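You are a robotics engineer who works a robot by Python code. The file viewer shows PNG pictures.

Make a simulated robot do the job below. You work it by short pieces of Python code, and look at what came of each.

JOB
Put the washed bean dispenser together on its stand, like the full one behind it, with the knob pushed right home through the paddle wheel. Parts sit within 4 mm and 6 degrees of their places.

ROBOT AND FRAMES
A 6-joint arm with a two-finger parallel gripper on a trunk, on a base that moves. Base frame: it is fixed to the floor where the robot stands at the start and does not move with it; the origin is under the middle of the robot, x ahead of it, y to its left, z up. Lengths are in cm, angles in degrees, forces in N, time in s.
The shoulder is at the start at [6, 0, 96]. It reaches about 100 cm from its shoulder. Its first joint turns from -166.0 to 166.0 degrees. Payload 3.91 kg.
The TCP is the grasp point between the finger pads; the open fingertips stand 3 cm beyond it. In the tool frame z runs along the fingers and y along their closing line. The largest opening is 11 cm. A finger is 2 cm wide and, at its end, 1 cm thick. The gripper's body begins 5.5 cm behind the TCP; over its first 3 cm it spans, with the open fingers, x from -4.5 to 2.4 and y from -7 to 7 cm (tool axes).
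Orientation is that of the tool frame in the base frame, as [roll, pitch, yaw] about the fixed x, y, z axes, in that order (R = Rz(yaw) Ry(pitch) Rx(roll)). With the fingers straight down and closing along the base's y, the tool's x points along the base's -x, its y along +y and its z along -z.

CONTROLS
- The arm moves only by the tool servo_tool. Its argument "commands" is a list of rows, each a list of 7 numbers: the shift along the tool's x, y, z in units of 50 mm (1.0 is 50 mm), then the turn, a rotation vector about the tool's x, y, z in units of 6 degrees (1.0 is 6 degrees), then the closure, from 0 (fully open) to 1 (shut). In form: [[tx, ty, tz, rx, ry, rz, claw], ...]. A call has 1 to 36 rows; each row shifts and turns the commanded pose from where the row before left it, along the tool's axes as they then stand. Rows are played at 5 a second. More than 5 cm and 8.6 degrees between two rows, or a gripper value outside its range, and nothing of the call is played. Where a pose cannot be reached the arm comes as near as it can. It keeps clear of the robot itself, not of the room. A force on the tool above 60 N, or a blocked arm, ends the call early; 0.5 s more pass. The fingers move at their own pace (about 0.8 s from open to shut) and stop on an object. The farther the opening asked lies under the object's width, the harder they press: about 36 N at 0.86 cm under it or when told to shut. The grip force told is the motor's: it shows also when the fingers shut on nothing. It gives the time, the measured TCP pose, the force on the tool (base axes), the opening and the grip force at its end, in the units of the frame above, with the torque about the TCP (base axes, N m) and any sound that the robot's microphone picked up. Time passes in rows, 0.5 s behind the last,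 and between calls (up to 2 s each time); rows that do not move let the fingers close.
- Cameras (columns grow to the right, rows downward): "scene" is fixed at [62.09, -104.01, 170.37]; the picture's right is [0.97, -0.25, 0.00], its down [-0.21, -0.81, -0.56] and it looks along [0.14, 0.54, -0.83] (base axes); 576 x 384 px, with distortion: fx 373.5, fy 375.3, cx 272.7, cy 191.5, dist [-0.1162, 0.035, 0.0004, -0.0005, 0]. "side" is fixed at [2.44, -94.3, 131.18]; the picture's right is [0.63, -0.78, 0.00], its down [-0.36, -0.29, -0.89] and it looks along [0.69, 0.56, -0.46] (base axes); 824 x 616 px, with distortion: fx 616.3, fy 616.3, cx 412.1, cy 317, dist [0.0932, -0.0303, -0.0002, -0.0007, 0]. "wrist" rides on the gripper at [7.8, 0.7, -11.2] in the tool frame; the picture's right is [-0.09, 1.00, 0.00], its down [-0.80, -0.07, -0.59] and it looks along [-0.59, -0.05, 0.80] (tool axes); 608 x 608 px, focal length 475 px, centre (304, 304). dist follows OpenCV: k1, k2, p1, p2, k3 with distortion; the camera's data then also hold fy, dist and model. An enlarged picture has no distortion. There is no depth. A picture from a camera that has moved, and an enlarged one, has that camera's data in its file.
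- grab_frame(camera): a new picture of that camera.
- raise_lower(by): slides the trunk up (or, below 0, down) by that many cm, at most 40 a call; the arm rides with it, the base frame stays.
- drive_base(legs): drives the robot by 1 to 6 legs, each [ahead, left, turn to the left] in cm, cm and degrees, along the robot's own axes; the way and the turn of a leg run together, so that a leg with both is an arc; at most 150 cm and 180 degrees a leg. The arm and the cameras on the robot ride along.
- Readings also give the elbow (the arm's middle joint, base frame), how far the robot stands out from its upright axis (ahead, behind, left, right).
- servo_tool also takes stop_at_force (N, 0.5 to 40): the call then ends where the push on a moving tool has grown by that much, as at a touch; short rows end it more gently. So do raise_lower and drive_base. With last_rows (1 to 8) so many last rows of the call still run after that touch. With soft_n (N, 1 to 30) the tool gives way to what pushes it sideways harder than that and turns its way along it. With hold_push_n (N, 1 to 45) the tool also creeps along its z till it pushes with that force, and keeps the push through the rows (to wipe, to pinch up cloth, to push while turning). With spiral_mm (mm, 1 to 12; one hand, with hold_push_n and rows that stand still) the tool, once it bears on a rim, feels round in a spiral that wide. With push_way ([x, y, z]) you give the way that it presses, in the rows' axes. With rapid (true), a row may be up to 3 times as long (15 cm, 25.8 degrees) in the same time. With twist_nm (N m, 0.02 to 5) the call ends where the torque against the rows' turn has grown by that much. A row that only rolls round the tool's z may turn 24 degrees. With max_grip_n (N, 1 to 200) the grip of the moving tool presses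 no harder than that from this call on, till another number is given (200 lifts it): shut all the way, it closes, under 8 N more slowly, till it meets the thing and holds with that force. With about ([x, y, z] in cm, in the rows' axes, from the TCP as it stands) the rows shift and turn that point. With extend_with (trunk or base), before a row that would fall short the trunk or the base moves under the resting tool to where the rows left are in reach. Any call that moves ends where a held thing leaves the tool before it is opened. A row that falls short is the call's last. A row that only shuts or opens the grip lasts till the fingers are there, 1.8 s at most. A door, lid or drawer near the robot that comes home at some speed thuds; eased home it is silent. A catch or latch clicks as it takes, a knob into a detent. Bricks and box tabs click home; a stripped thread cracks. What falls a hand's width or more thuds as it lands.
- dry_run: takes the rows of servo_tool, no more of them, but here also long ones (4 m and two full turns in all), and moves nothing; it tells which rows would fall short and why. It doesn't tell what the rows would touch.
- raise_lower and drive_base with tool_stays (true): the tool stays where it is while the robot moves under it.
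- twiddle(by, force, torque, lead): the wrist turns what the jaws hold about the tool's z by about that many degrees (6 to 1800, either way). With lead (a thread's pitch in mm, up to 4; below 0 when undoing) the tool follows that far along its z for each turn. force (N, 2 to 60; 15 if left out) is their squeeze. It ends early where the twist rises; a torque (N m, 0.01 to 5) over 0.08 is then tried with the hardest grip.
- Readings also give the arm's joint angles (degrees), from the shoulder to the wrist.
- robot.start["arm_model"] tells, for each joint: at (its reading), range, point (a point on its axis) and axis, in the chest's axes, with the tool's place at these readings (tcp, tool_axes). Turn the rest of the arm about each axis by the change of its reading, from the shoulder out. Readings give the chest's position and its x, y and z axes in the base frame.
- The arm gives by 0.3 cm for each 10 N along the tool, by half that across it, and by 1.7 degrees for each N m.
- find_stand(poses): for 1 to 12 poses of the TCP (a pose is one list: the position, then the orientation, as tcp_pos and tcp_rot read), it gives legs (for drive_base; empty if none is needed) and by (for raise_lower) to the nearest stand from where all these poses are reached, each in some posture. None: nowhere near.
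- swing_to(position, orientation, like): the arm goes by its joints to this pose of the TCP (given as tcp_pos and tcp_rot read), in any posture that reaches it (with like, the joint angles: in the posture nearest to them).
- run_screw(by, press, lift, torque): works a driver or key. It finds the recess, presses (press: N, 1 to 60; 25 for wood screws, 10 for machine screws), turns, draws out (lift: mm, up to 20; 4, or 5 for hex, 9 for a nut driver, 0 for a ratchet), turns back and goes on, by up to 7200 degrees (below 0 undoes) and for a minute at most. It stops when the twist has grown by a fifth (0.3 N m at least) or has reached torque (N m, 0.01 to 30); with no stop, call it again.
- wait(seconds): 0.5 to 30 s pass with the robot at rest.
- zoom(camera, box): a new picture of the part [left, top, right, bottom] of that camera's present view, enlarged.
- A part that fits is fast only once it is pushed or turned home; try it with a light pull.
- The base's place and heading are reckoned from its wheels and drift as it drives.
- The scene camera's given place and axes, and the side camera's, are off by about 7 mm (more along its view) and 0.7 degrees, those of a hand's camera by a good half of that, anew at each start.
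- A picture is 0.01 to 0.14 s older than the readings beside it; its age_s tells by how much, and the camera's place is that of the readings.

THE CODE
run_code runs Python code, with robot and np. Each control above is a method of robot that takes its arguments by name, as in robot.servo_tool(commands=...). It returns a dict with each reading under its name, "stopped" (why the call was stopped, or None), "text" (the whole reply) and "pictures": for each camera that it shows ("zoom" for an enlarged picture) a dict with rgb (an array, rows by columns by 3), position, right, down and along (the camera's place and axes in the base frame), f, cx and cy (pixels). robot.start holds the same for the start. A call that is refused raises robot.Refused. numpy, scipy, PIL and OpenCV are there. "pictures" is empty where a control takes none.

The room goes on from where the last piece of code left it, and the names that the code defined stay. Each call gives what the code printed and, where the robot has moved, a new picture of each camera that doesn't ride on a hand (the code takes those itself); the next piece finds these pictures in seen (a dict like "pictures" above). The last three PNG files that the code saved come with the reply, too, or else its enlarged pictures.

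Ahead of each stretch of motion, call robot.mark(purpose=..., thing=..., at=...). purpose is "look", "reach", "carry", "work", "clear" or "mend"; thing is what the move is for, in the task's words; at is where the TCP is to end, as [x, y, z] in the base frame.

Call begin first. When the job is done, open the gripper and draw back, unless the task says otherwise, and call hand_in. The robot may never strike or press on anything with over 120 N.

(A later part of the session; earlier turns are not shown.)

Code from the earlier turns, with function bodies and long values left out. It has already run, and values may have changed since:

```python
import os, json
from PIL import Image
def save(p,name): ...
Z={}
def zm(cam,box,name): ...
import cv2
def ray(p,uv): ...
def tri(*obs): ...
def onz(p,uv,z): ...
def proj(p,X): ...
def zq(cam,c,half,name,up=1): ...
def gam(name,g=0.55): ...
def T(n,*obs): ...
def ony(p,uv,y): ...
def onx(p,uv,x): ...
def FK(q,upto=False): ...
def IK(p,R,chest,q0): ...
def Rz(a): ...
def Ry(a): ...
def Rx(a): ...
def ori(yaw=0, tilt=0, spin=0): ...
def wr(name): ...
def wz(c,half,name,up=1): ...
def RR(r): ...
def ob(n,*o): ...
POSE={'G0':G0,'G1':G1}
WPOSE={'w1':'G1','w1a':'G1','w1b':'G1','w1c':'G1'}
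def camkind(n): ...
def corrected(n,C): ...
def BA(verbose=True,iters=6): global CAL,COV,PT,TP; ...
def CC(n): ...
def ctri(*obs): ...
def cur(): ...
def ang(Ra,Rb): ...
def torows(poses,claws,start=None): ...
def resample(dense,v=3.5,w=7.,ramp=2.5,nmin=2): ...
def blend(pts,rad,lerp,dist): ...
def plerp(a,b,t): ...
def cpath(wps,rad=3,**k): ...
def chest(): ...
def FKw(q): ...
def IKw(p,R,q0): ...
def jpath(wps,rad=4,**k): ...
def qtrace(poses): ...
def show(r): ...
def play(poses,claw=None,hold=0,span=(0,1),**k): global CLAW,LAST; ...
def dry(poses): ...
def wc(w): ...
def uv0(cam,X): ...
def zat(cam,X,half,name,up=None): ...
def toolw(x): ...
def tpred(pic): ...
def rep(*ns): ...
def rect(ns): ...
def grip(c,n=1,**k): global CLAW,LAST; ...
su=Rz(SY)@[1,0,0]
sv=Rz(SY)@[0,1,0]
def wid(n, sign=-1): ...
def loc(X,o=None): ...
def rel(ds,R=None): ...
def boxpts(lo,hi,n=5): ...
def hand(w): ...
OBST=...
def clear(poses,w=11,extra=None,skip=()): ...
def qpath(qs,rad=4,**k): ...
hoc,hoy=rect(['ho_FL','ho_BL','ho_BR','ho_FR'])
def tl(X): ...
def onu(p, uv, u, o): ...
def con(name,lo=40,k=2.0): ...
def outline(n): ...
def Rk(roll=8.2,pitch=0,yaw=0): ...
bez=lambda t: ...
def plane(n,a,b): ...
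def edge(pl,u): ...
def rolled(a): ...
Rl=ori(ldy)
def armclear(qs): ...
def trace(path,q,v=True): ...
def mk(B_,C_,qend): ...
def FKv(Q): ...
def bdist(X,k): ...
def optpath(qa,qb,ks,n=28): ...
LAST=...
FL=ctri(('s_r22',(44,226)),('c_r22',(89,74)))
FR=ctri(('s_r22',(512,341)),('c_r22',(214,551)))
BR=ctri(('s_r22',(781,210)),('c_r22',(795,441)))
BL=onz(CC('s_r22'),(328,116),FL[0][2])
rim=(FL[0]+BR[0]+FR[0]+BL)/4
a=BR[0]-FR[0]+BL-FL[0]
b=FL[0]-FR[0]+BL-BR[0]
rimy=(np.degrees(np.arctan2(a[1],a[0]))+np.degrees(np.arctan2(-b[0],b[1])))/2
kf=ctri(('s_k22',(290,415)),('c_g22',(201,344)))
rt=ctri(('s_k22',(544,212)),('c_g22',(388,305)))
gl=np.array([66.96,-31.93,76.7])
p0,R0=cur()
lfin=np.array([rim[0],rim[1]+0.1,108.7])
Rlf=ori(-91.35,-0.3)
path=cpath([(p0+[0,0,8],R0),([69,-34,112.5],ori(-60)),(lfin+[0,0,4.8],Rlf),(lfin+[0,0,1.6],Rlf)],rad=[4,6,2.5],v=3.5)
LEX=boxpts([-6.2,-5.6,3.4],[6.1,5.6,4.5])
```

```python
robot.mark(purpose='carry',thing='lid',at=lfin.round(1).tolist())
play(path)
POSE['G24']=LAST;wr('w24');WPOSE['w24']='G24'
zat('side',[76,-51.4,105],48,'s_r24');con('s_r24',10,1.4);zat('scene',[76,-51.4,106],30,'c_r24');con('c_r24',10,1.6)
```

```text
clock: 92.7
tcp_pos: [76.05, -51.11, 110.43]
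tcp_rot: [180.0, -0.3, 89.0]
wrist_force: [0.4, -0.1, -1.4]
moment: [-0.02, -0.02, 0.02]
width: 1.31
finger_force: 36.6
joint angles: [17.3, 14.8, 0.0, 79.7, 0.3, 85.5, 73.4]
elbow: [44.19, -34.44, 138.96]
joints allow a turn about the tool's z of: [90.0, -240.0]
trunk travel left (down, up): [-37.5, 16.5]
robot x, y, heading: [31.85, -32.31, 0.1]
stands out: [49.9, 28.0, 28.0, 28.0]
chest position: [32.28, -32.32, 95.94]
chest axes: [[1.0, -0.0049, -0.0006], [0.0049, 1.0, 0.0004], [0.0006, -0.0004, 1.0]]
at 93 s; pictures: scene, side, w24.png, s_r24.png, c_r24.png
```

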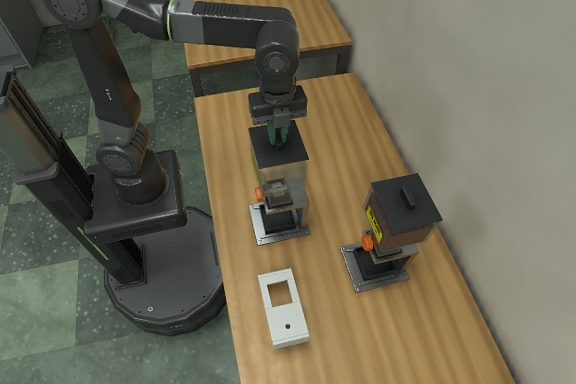

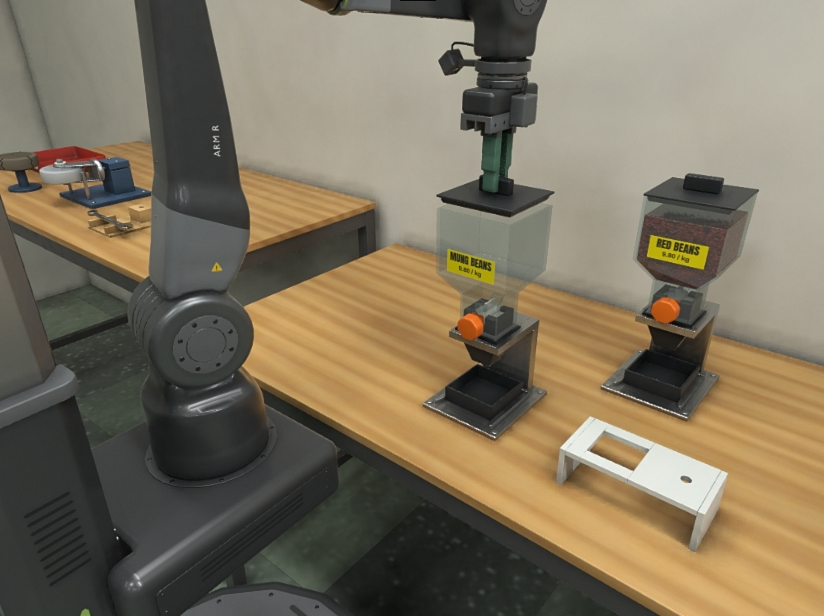

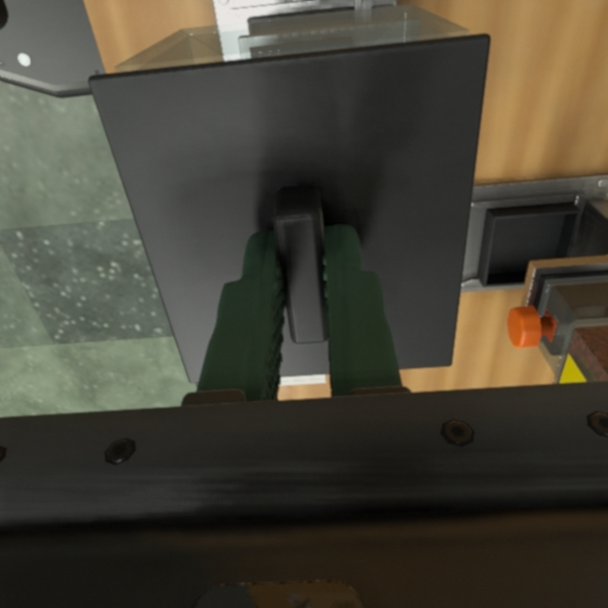

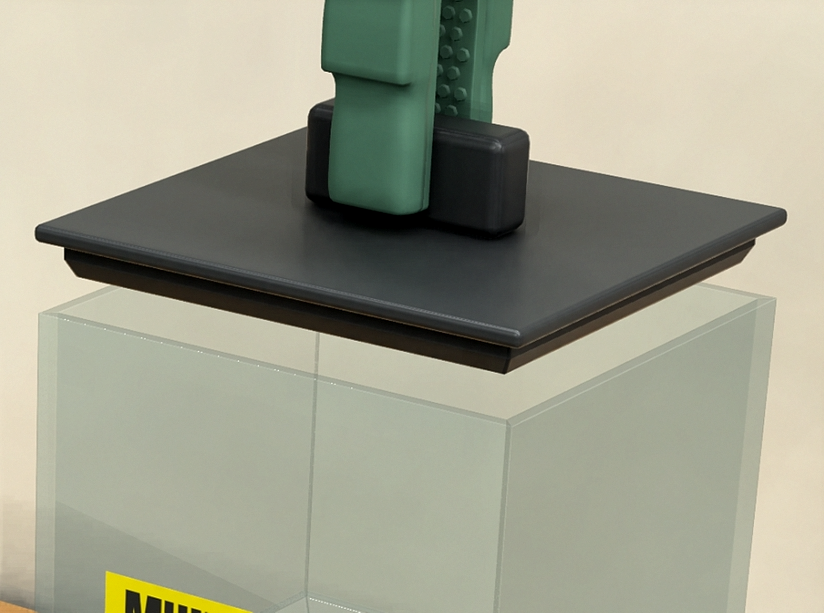

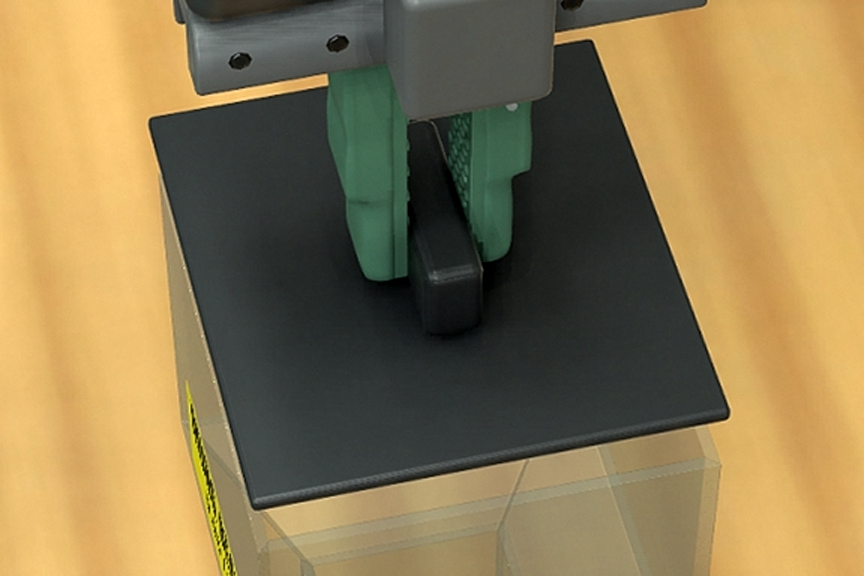

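```python
a=ctri(('s_r24',(35,228)),('c_r24',(148,119)));b=ctri(('s_r24',(518,334)),('c_r24',(252,501)));c_=ctri(('s_r24',(787,210)),('c_r24',(730,411)))
print(a,b,c_);lc=(a[0]+c_[0])/2;print('lid centre',loc(lc,rim),[loc(x[0],rim) for x in (a,b,c_)])
print('rim now',ctri(('s_r24',(508,425)),('c_r24',(259,546))),ctri(('s_r24',(776,298)),('c_r24',(721,465))))
```

```text
(array([ 70.54, -45.16, 106.9 ]), [0.0, 0.0]) (array([ 70.36, -57.17, 106.93]), [0.03, 0.03]) (array([ 81.48, -57.39, 106.92]), [0.0, 0.0])
lid centre [-1.0000e-02  1.0000e-02  1.0691e+02] [array([ -5.61,   6.  , 106.9 ]), array([ -5.52,  -6.01, 106.93]), array([  5.6 ,  -5.98, 106.92])]
rim now (array([ 70.48, -57.02, 104.98]), [0.03, 0.03]) (array([ 81.4 , -57.39, 104.96]), [0.01, 0.01])
at 93 s; pictures: none, as the robot has not moved
```

```python
play(rel([(0,0,-d) for d in (.2,.6,1.0,1.35,1.6,1.72)],ori(-91.2,-0.3)),stop_at_force=5,hold=2)
zat('side',[76,-51.4,105],48,'s_r25');con('s_r25',10,1.4);zat('scene',[76,-51.4,106],30,'c_r25');con('c_r25',10,1.6)
```

```text
clock: 94.6
tcp_pos: [76.03, -51.29, 108.92]
tcp_rot: [180.0, -0.3, 88.5]
wrist_force: [-0.7, 0.9, -0.7]
moment: [0.03, -0.03, -0.03]
width: 1.31
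finger_force: 35.3
joint angles: [17.7, 15.3, 0.0, 81.7, 0.3, 83.0, 73.6]
elbow: [44.78, -34.66, 138.6]
joints allow a turn about the tool's z of: [90.0, -240.0]
trunk travel left (down, up): [-37.5, 16.5]
robot x, y, heading: [31.85, -32.31, 0.1]
stands out: [50.0, 28.0, 28.0, 28.0]
chest position: [32.28, -32.31, 95.94]
chest axes: [[1.0, -0.0049, -0.0006], [0.0049, 1.0, 0.0004], [0.0006, -0.0004, 1.0]]
stopped in row 7: the force on the tool changed by as much as was asked; the commanded pose now lies on the row's line, as far along as the tool got
at 95 s; pictures: scene, side, s_r25.png, c_r25.png
```

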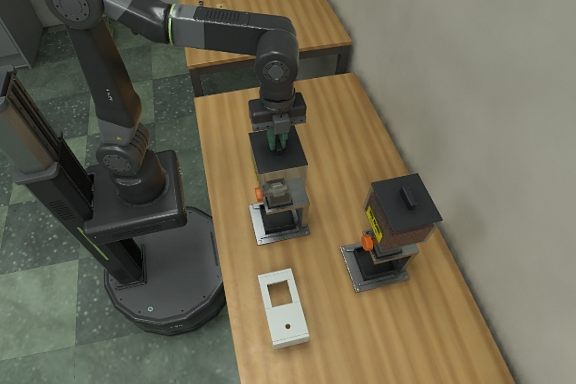

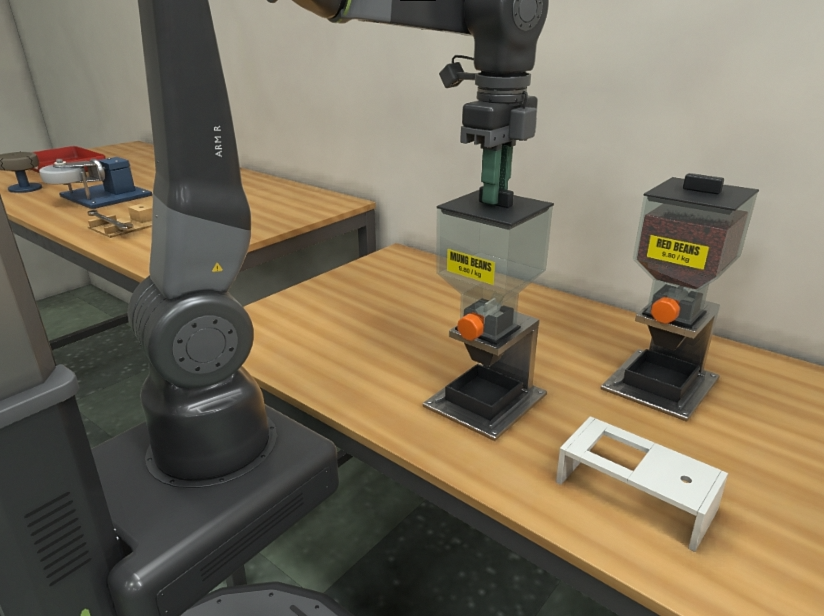

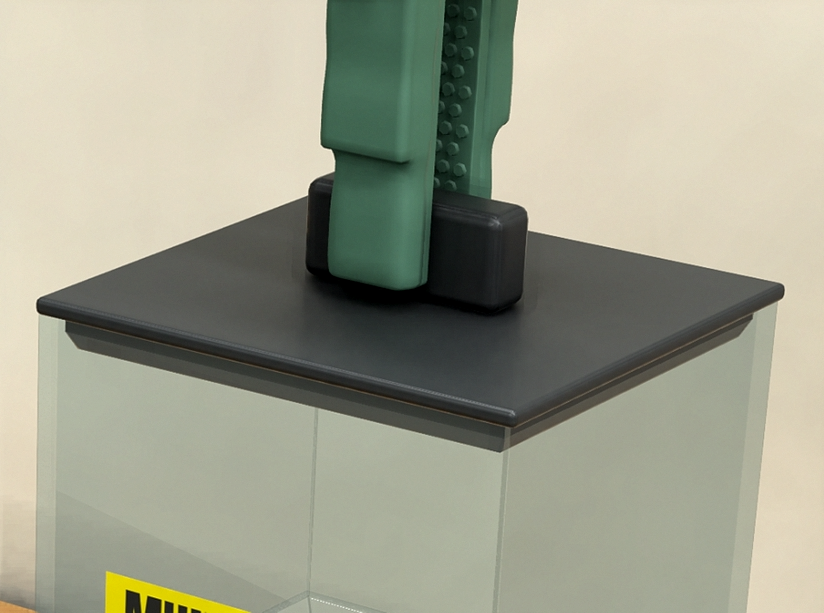

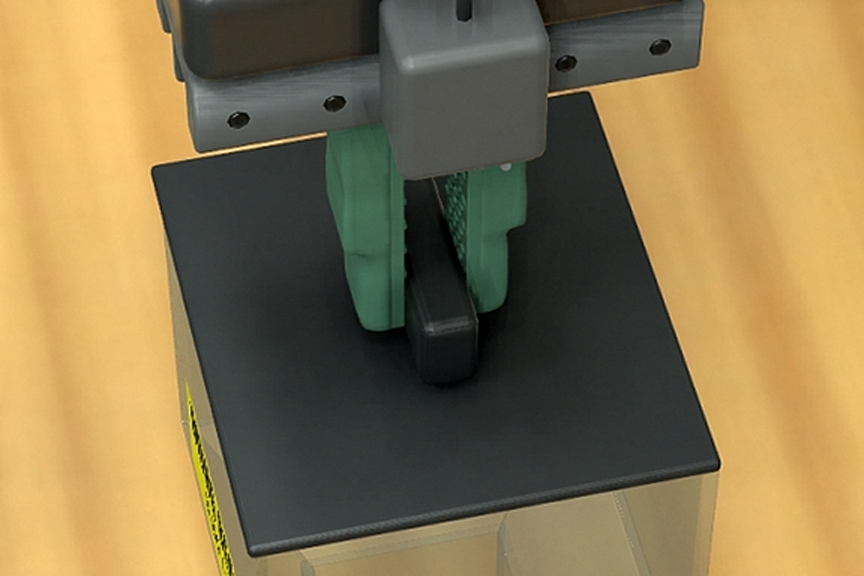

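```python
end=np.array([68,-36,117.])
robot.mark(purpose='clear',thing='lid',at=end.tolist())
LAST=robot.servo_tool(commands=[[0,0,0,0,0,0,wc(3.4)]]);CLAW=wc(3.4)
p0,R0=cur()
play(cpath([(p0+[0,0,6.5],R0),(end,R0)],rad=3),claw=0.,span=(.25,.9))
zat('side',[76,-51.4,90],135,'s_end');zat('side',[72.3,-51.4,88.3],20,'s_k26');zat('scene',[72.8,-51.4,88.3],11,'c_k26')
```

```text
clock: 98.5
tcp_pos: [67.75, -35.96, 116.79]
tcp_rot: [-180.0, -0.1, 88.3]
wrist_force: [-0.6, 0.1, 0.2]
moment: [0.02, 0.0, 0.0]
width: 10.99
finger_force: 0.0
joint angles: [-5.9, -2.9, 0.0, 87.2, 0.1, 95.7, 97.3]
elbow: [31.21, -33.11, 138.57]
joints allow a turn about the tool's z of: [70.0, -270.0]
trunk travel left (down, up): [-37.5, 16.5]
robot x, y, heading: [31.85, -32.31, 0.1]
stands out: [42.7, 28.0, 28.0, 28.0]
chest position: [32.04, -32.23, 95.99]
chest axes: [[1.0, -0.0049, 0.0], [0.0049, 1.0, 0.0], [0.0, 0.0, 1.0]]
at 99 s; pictures: scene, side, s_end.png, s_k26.png, c_k26.png
```

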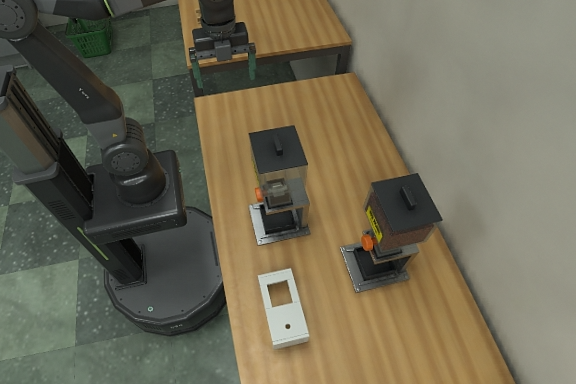

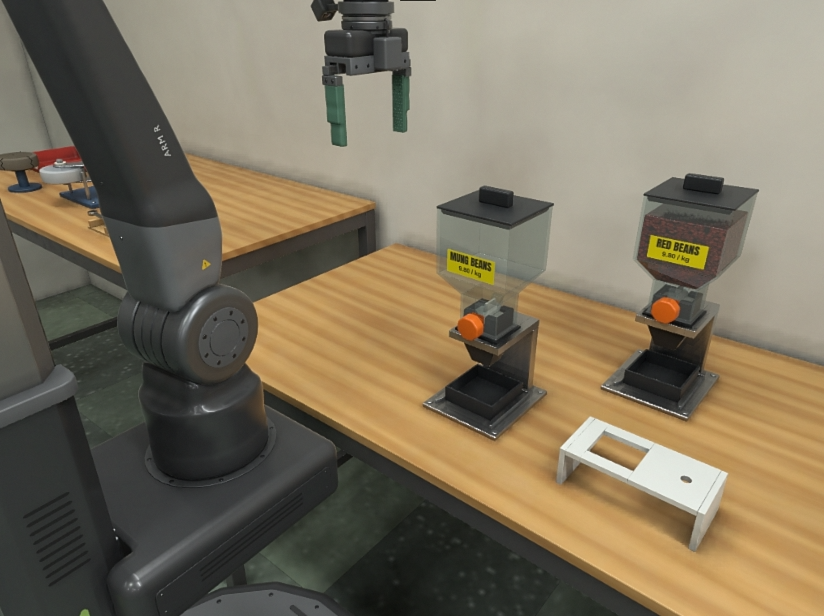

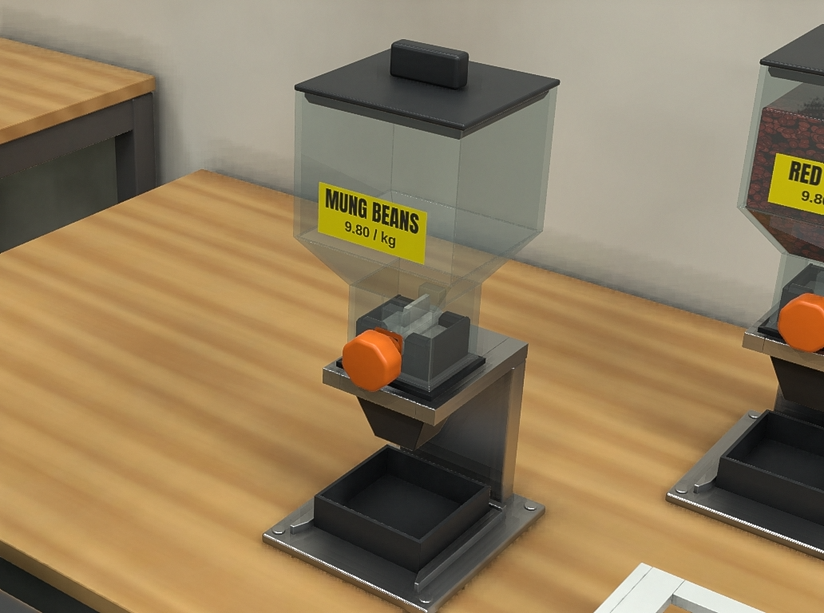

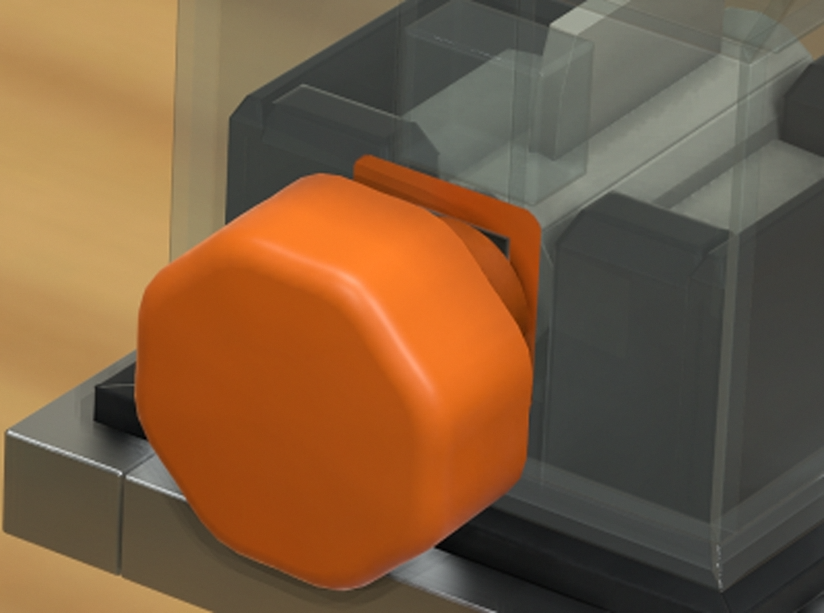

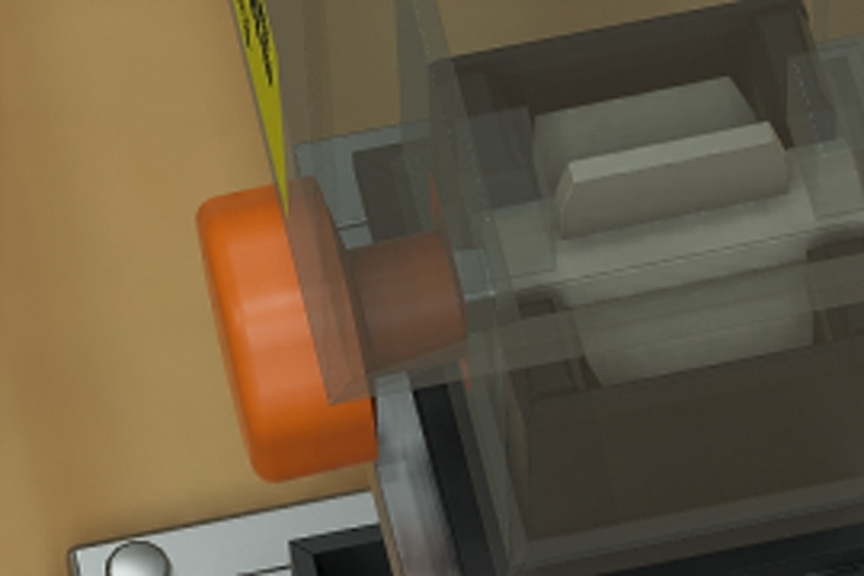

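```python
def collar(sname,cname,ringTR,name):
    cen=ringTR+1.07*sv-[0,0,1.12]
    ims=[]
    for n in (cname,sname):
        im=np.asarray(Z[n]['rgb']).astype('uint8').copy();im=(255*(im/255.)**.75).astype('uint8')
        for du,col in ((0,(0,255,0)),(-.3,(0,120,255))):
            P_=np.array([proj(CC(n),cen+du*su+0.8*(np.cos(t)*sv+np.sin(t)*np.array([0,0,1]))) for t in np.linspace(0,2*np.pi,60)])
            cv2.polylines(im,[P_.round().astype('int32')],True,col,1)
        ims.append(im[:576,:824])
    Image.fromarray(np.hstack(ims)).save(name)
# ring corner: side ray on the neck's front plane
ours=onu(CC('s_k26'),(544,213),0.23-2.92,hoc);print(ours.round(2))
collar('s_k26','c_k26',ours,'chk_ours.png');collar('s_fk','c_fk',ctri(('s_fk',(579,181)),('c_fk',(552,290)))[0],'chk_full.png')
zat('side',[76,-51.4,105],48,'s_r27');zat('scene',[76,-51.4,106],30,'c_r27');zat('side',[73,-51,76],55,'s_t27')
for a,b in (('s_r27','s_r25'),('s_t27','s_g5')):
    A_=cv2.cvtColor(np.asarray(Z[a]['rgb']).astype('uint8'),cv2.COLOR_RGB2GRAY);B_=cv2.cvtColor(np.asarray(Z[b]['rgb']).astype('uint8'),cv2.COLOR_RGB2GRAY)
    for (x,y) in ({'s_r27':[(40,305),(512,418),(782,292)],'s_t27':[(686,275)]}[a]):
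        t=B_[y-20:y+20,x-20:x+20];m=cv2.matchTemplate(A_[y-35:y+35,x-35:x+35],t,cv2.TM_CCOEFF_NORMED);print(a,(x,y),'shift px',np.array(cv2.minMaxLoc(m)[3])-15)
for n in ('s_r27','c_r27'):os.remove(n+'.png')
```

```text
[ 73.07 -52.35  89.3 ]
s_r27 (40, 305) shift px [0 0]
s_r27 (512, 418) shift px [0 0]
s_r27 (782, 292) shift px [0 0]
s_t27 (686, 275) shift px [2 2]
at 99 s; pictures: chk_ours.png, chk_full.png, s_t27.png
```

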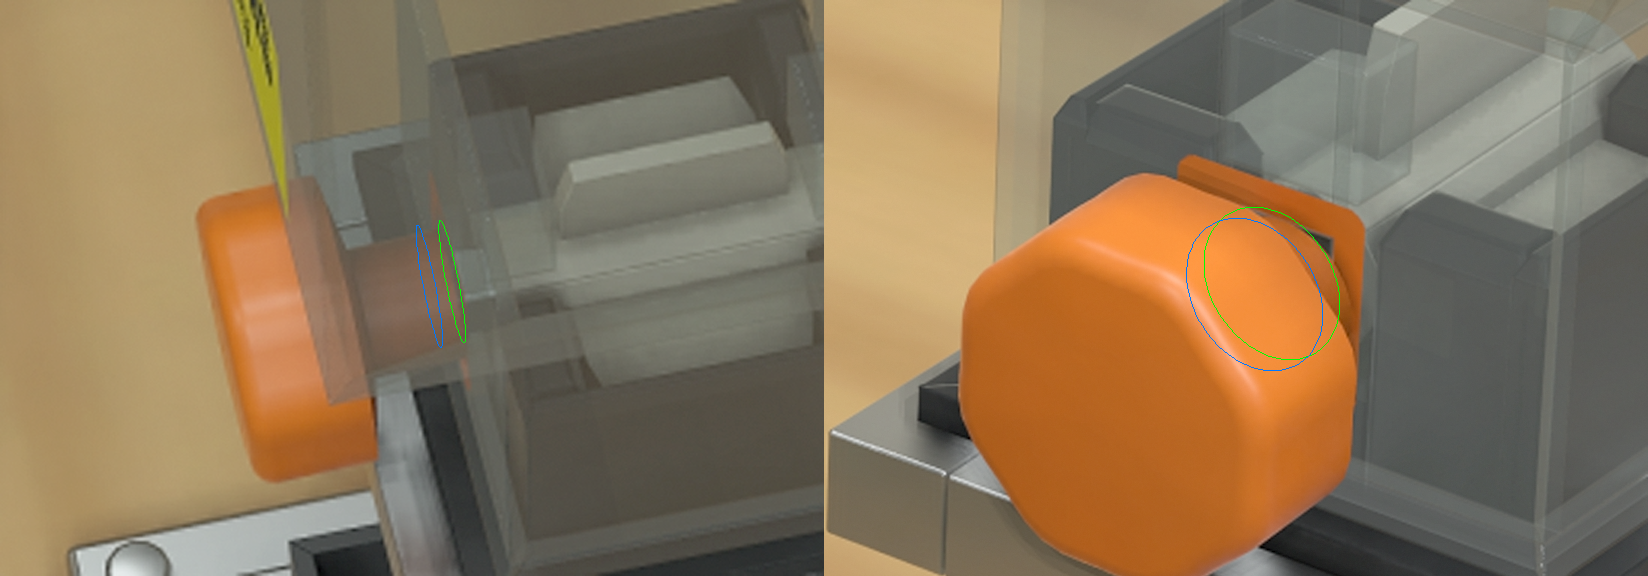

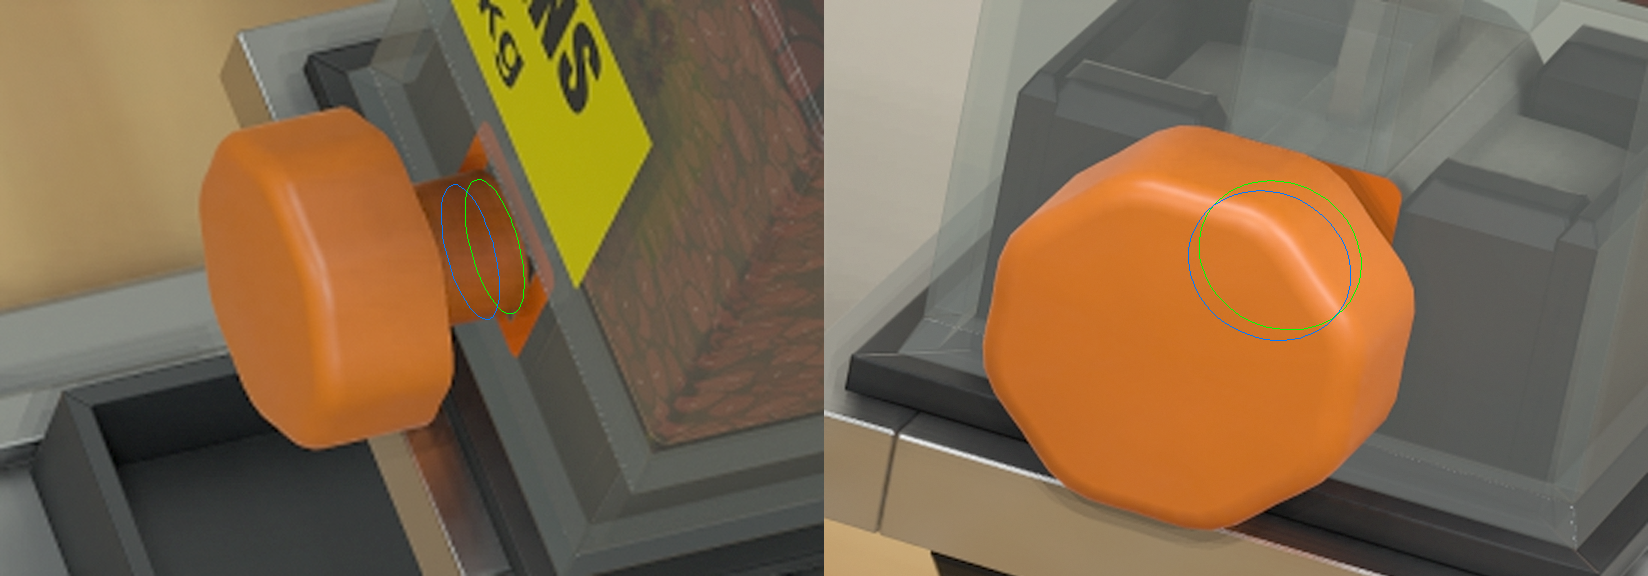

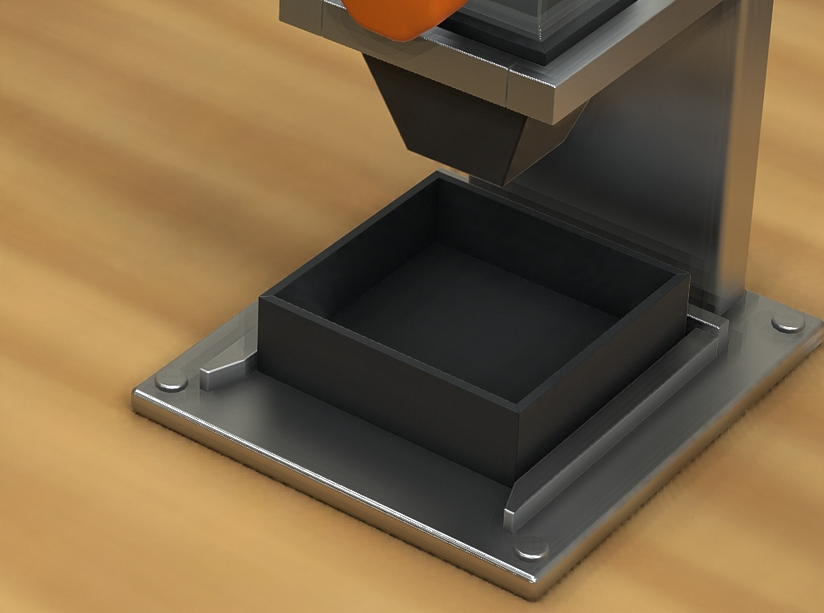

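```python
zat('side',[75.9,-51.4,88.8],26,'s_w28');zat('scene',[75.9,-51.4,88.8],13,'c_w28');con('s_w28',20,1.6);con('c_w28',20,2)
```

```text
at 99 s; pictures: s_w28.png, c_w28.png
```

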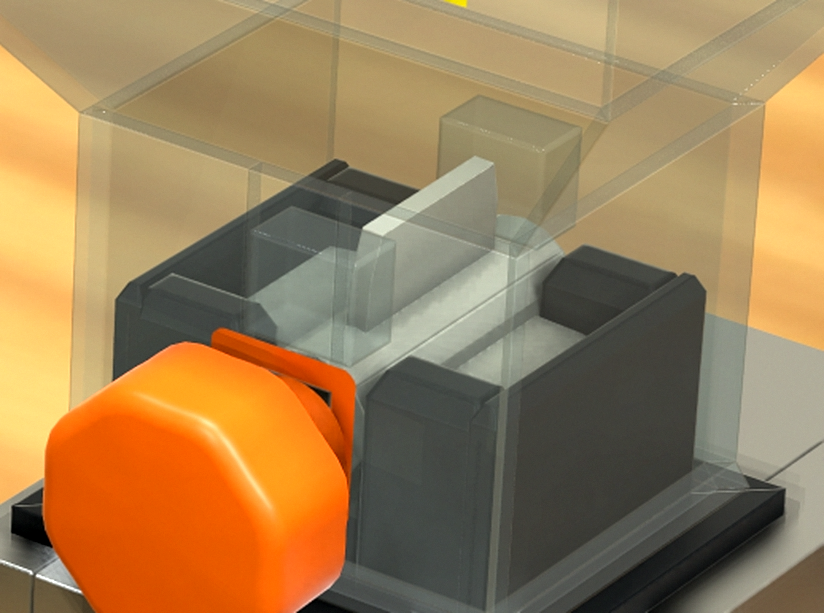

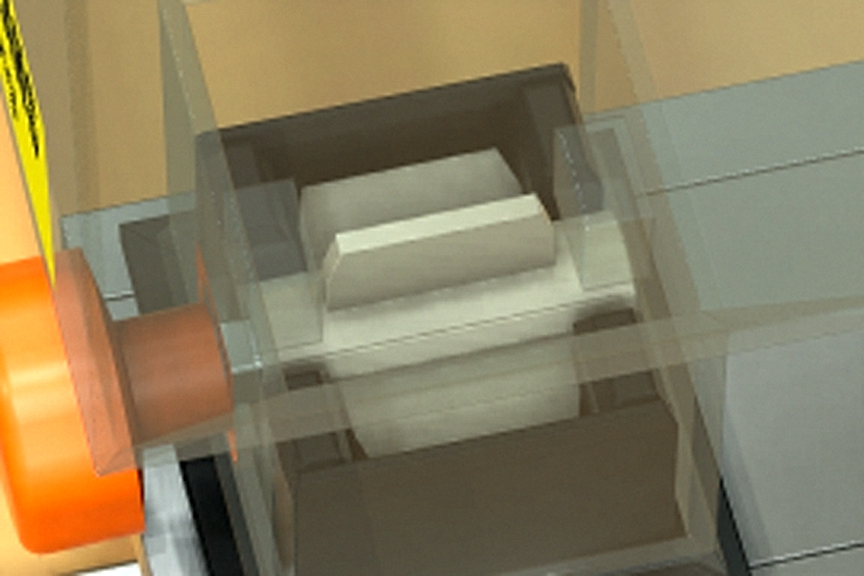

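```python
for n,a,b in [('top front R',(382,237),(341,253)),('top back R',(495,165),(540,212)),('root front R',(364,332),(331,309)),('root back R',(493,249),(555,263))]:
    X=ctri(('s_w28',a),('c_w28',b));print(n,loc(X[0],hoc),X[1])
```

```text
top front R [-1.13 -0.19 90.37] [0.01, 0.01]
top back R [ 1.46 -0.21 90.43] [0.01, 0.01]
root front R [-1.25 -0.1  89.03] [0.0, 0.0]
root back R [ 1.68 -0.12 89.1 ] [0.01, 0.01]
at 99 s; pictures: none, as the robot has not moved
```

Request:
hand_in()

```text
Handed in.
```

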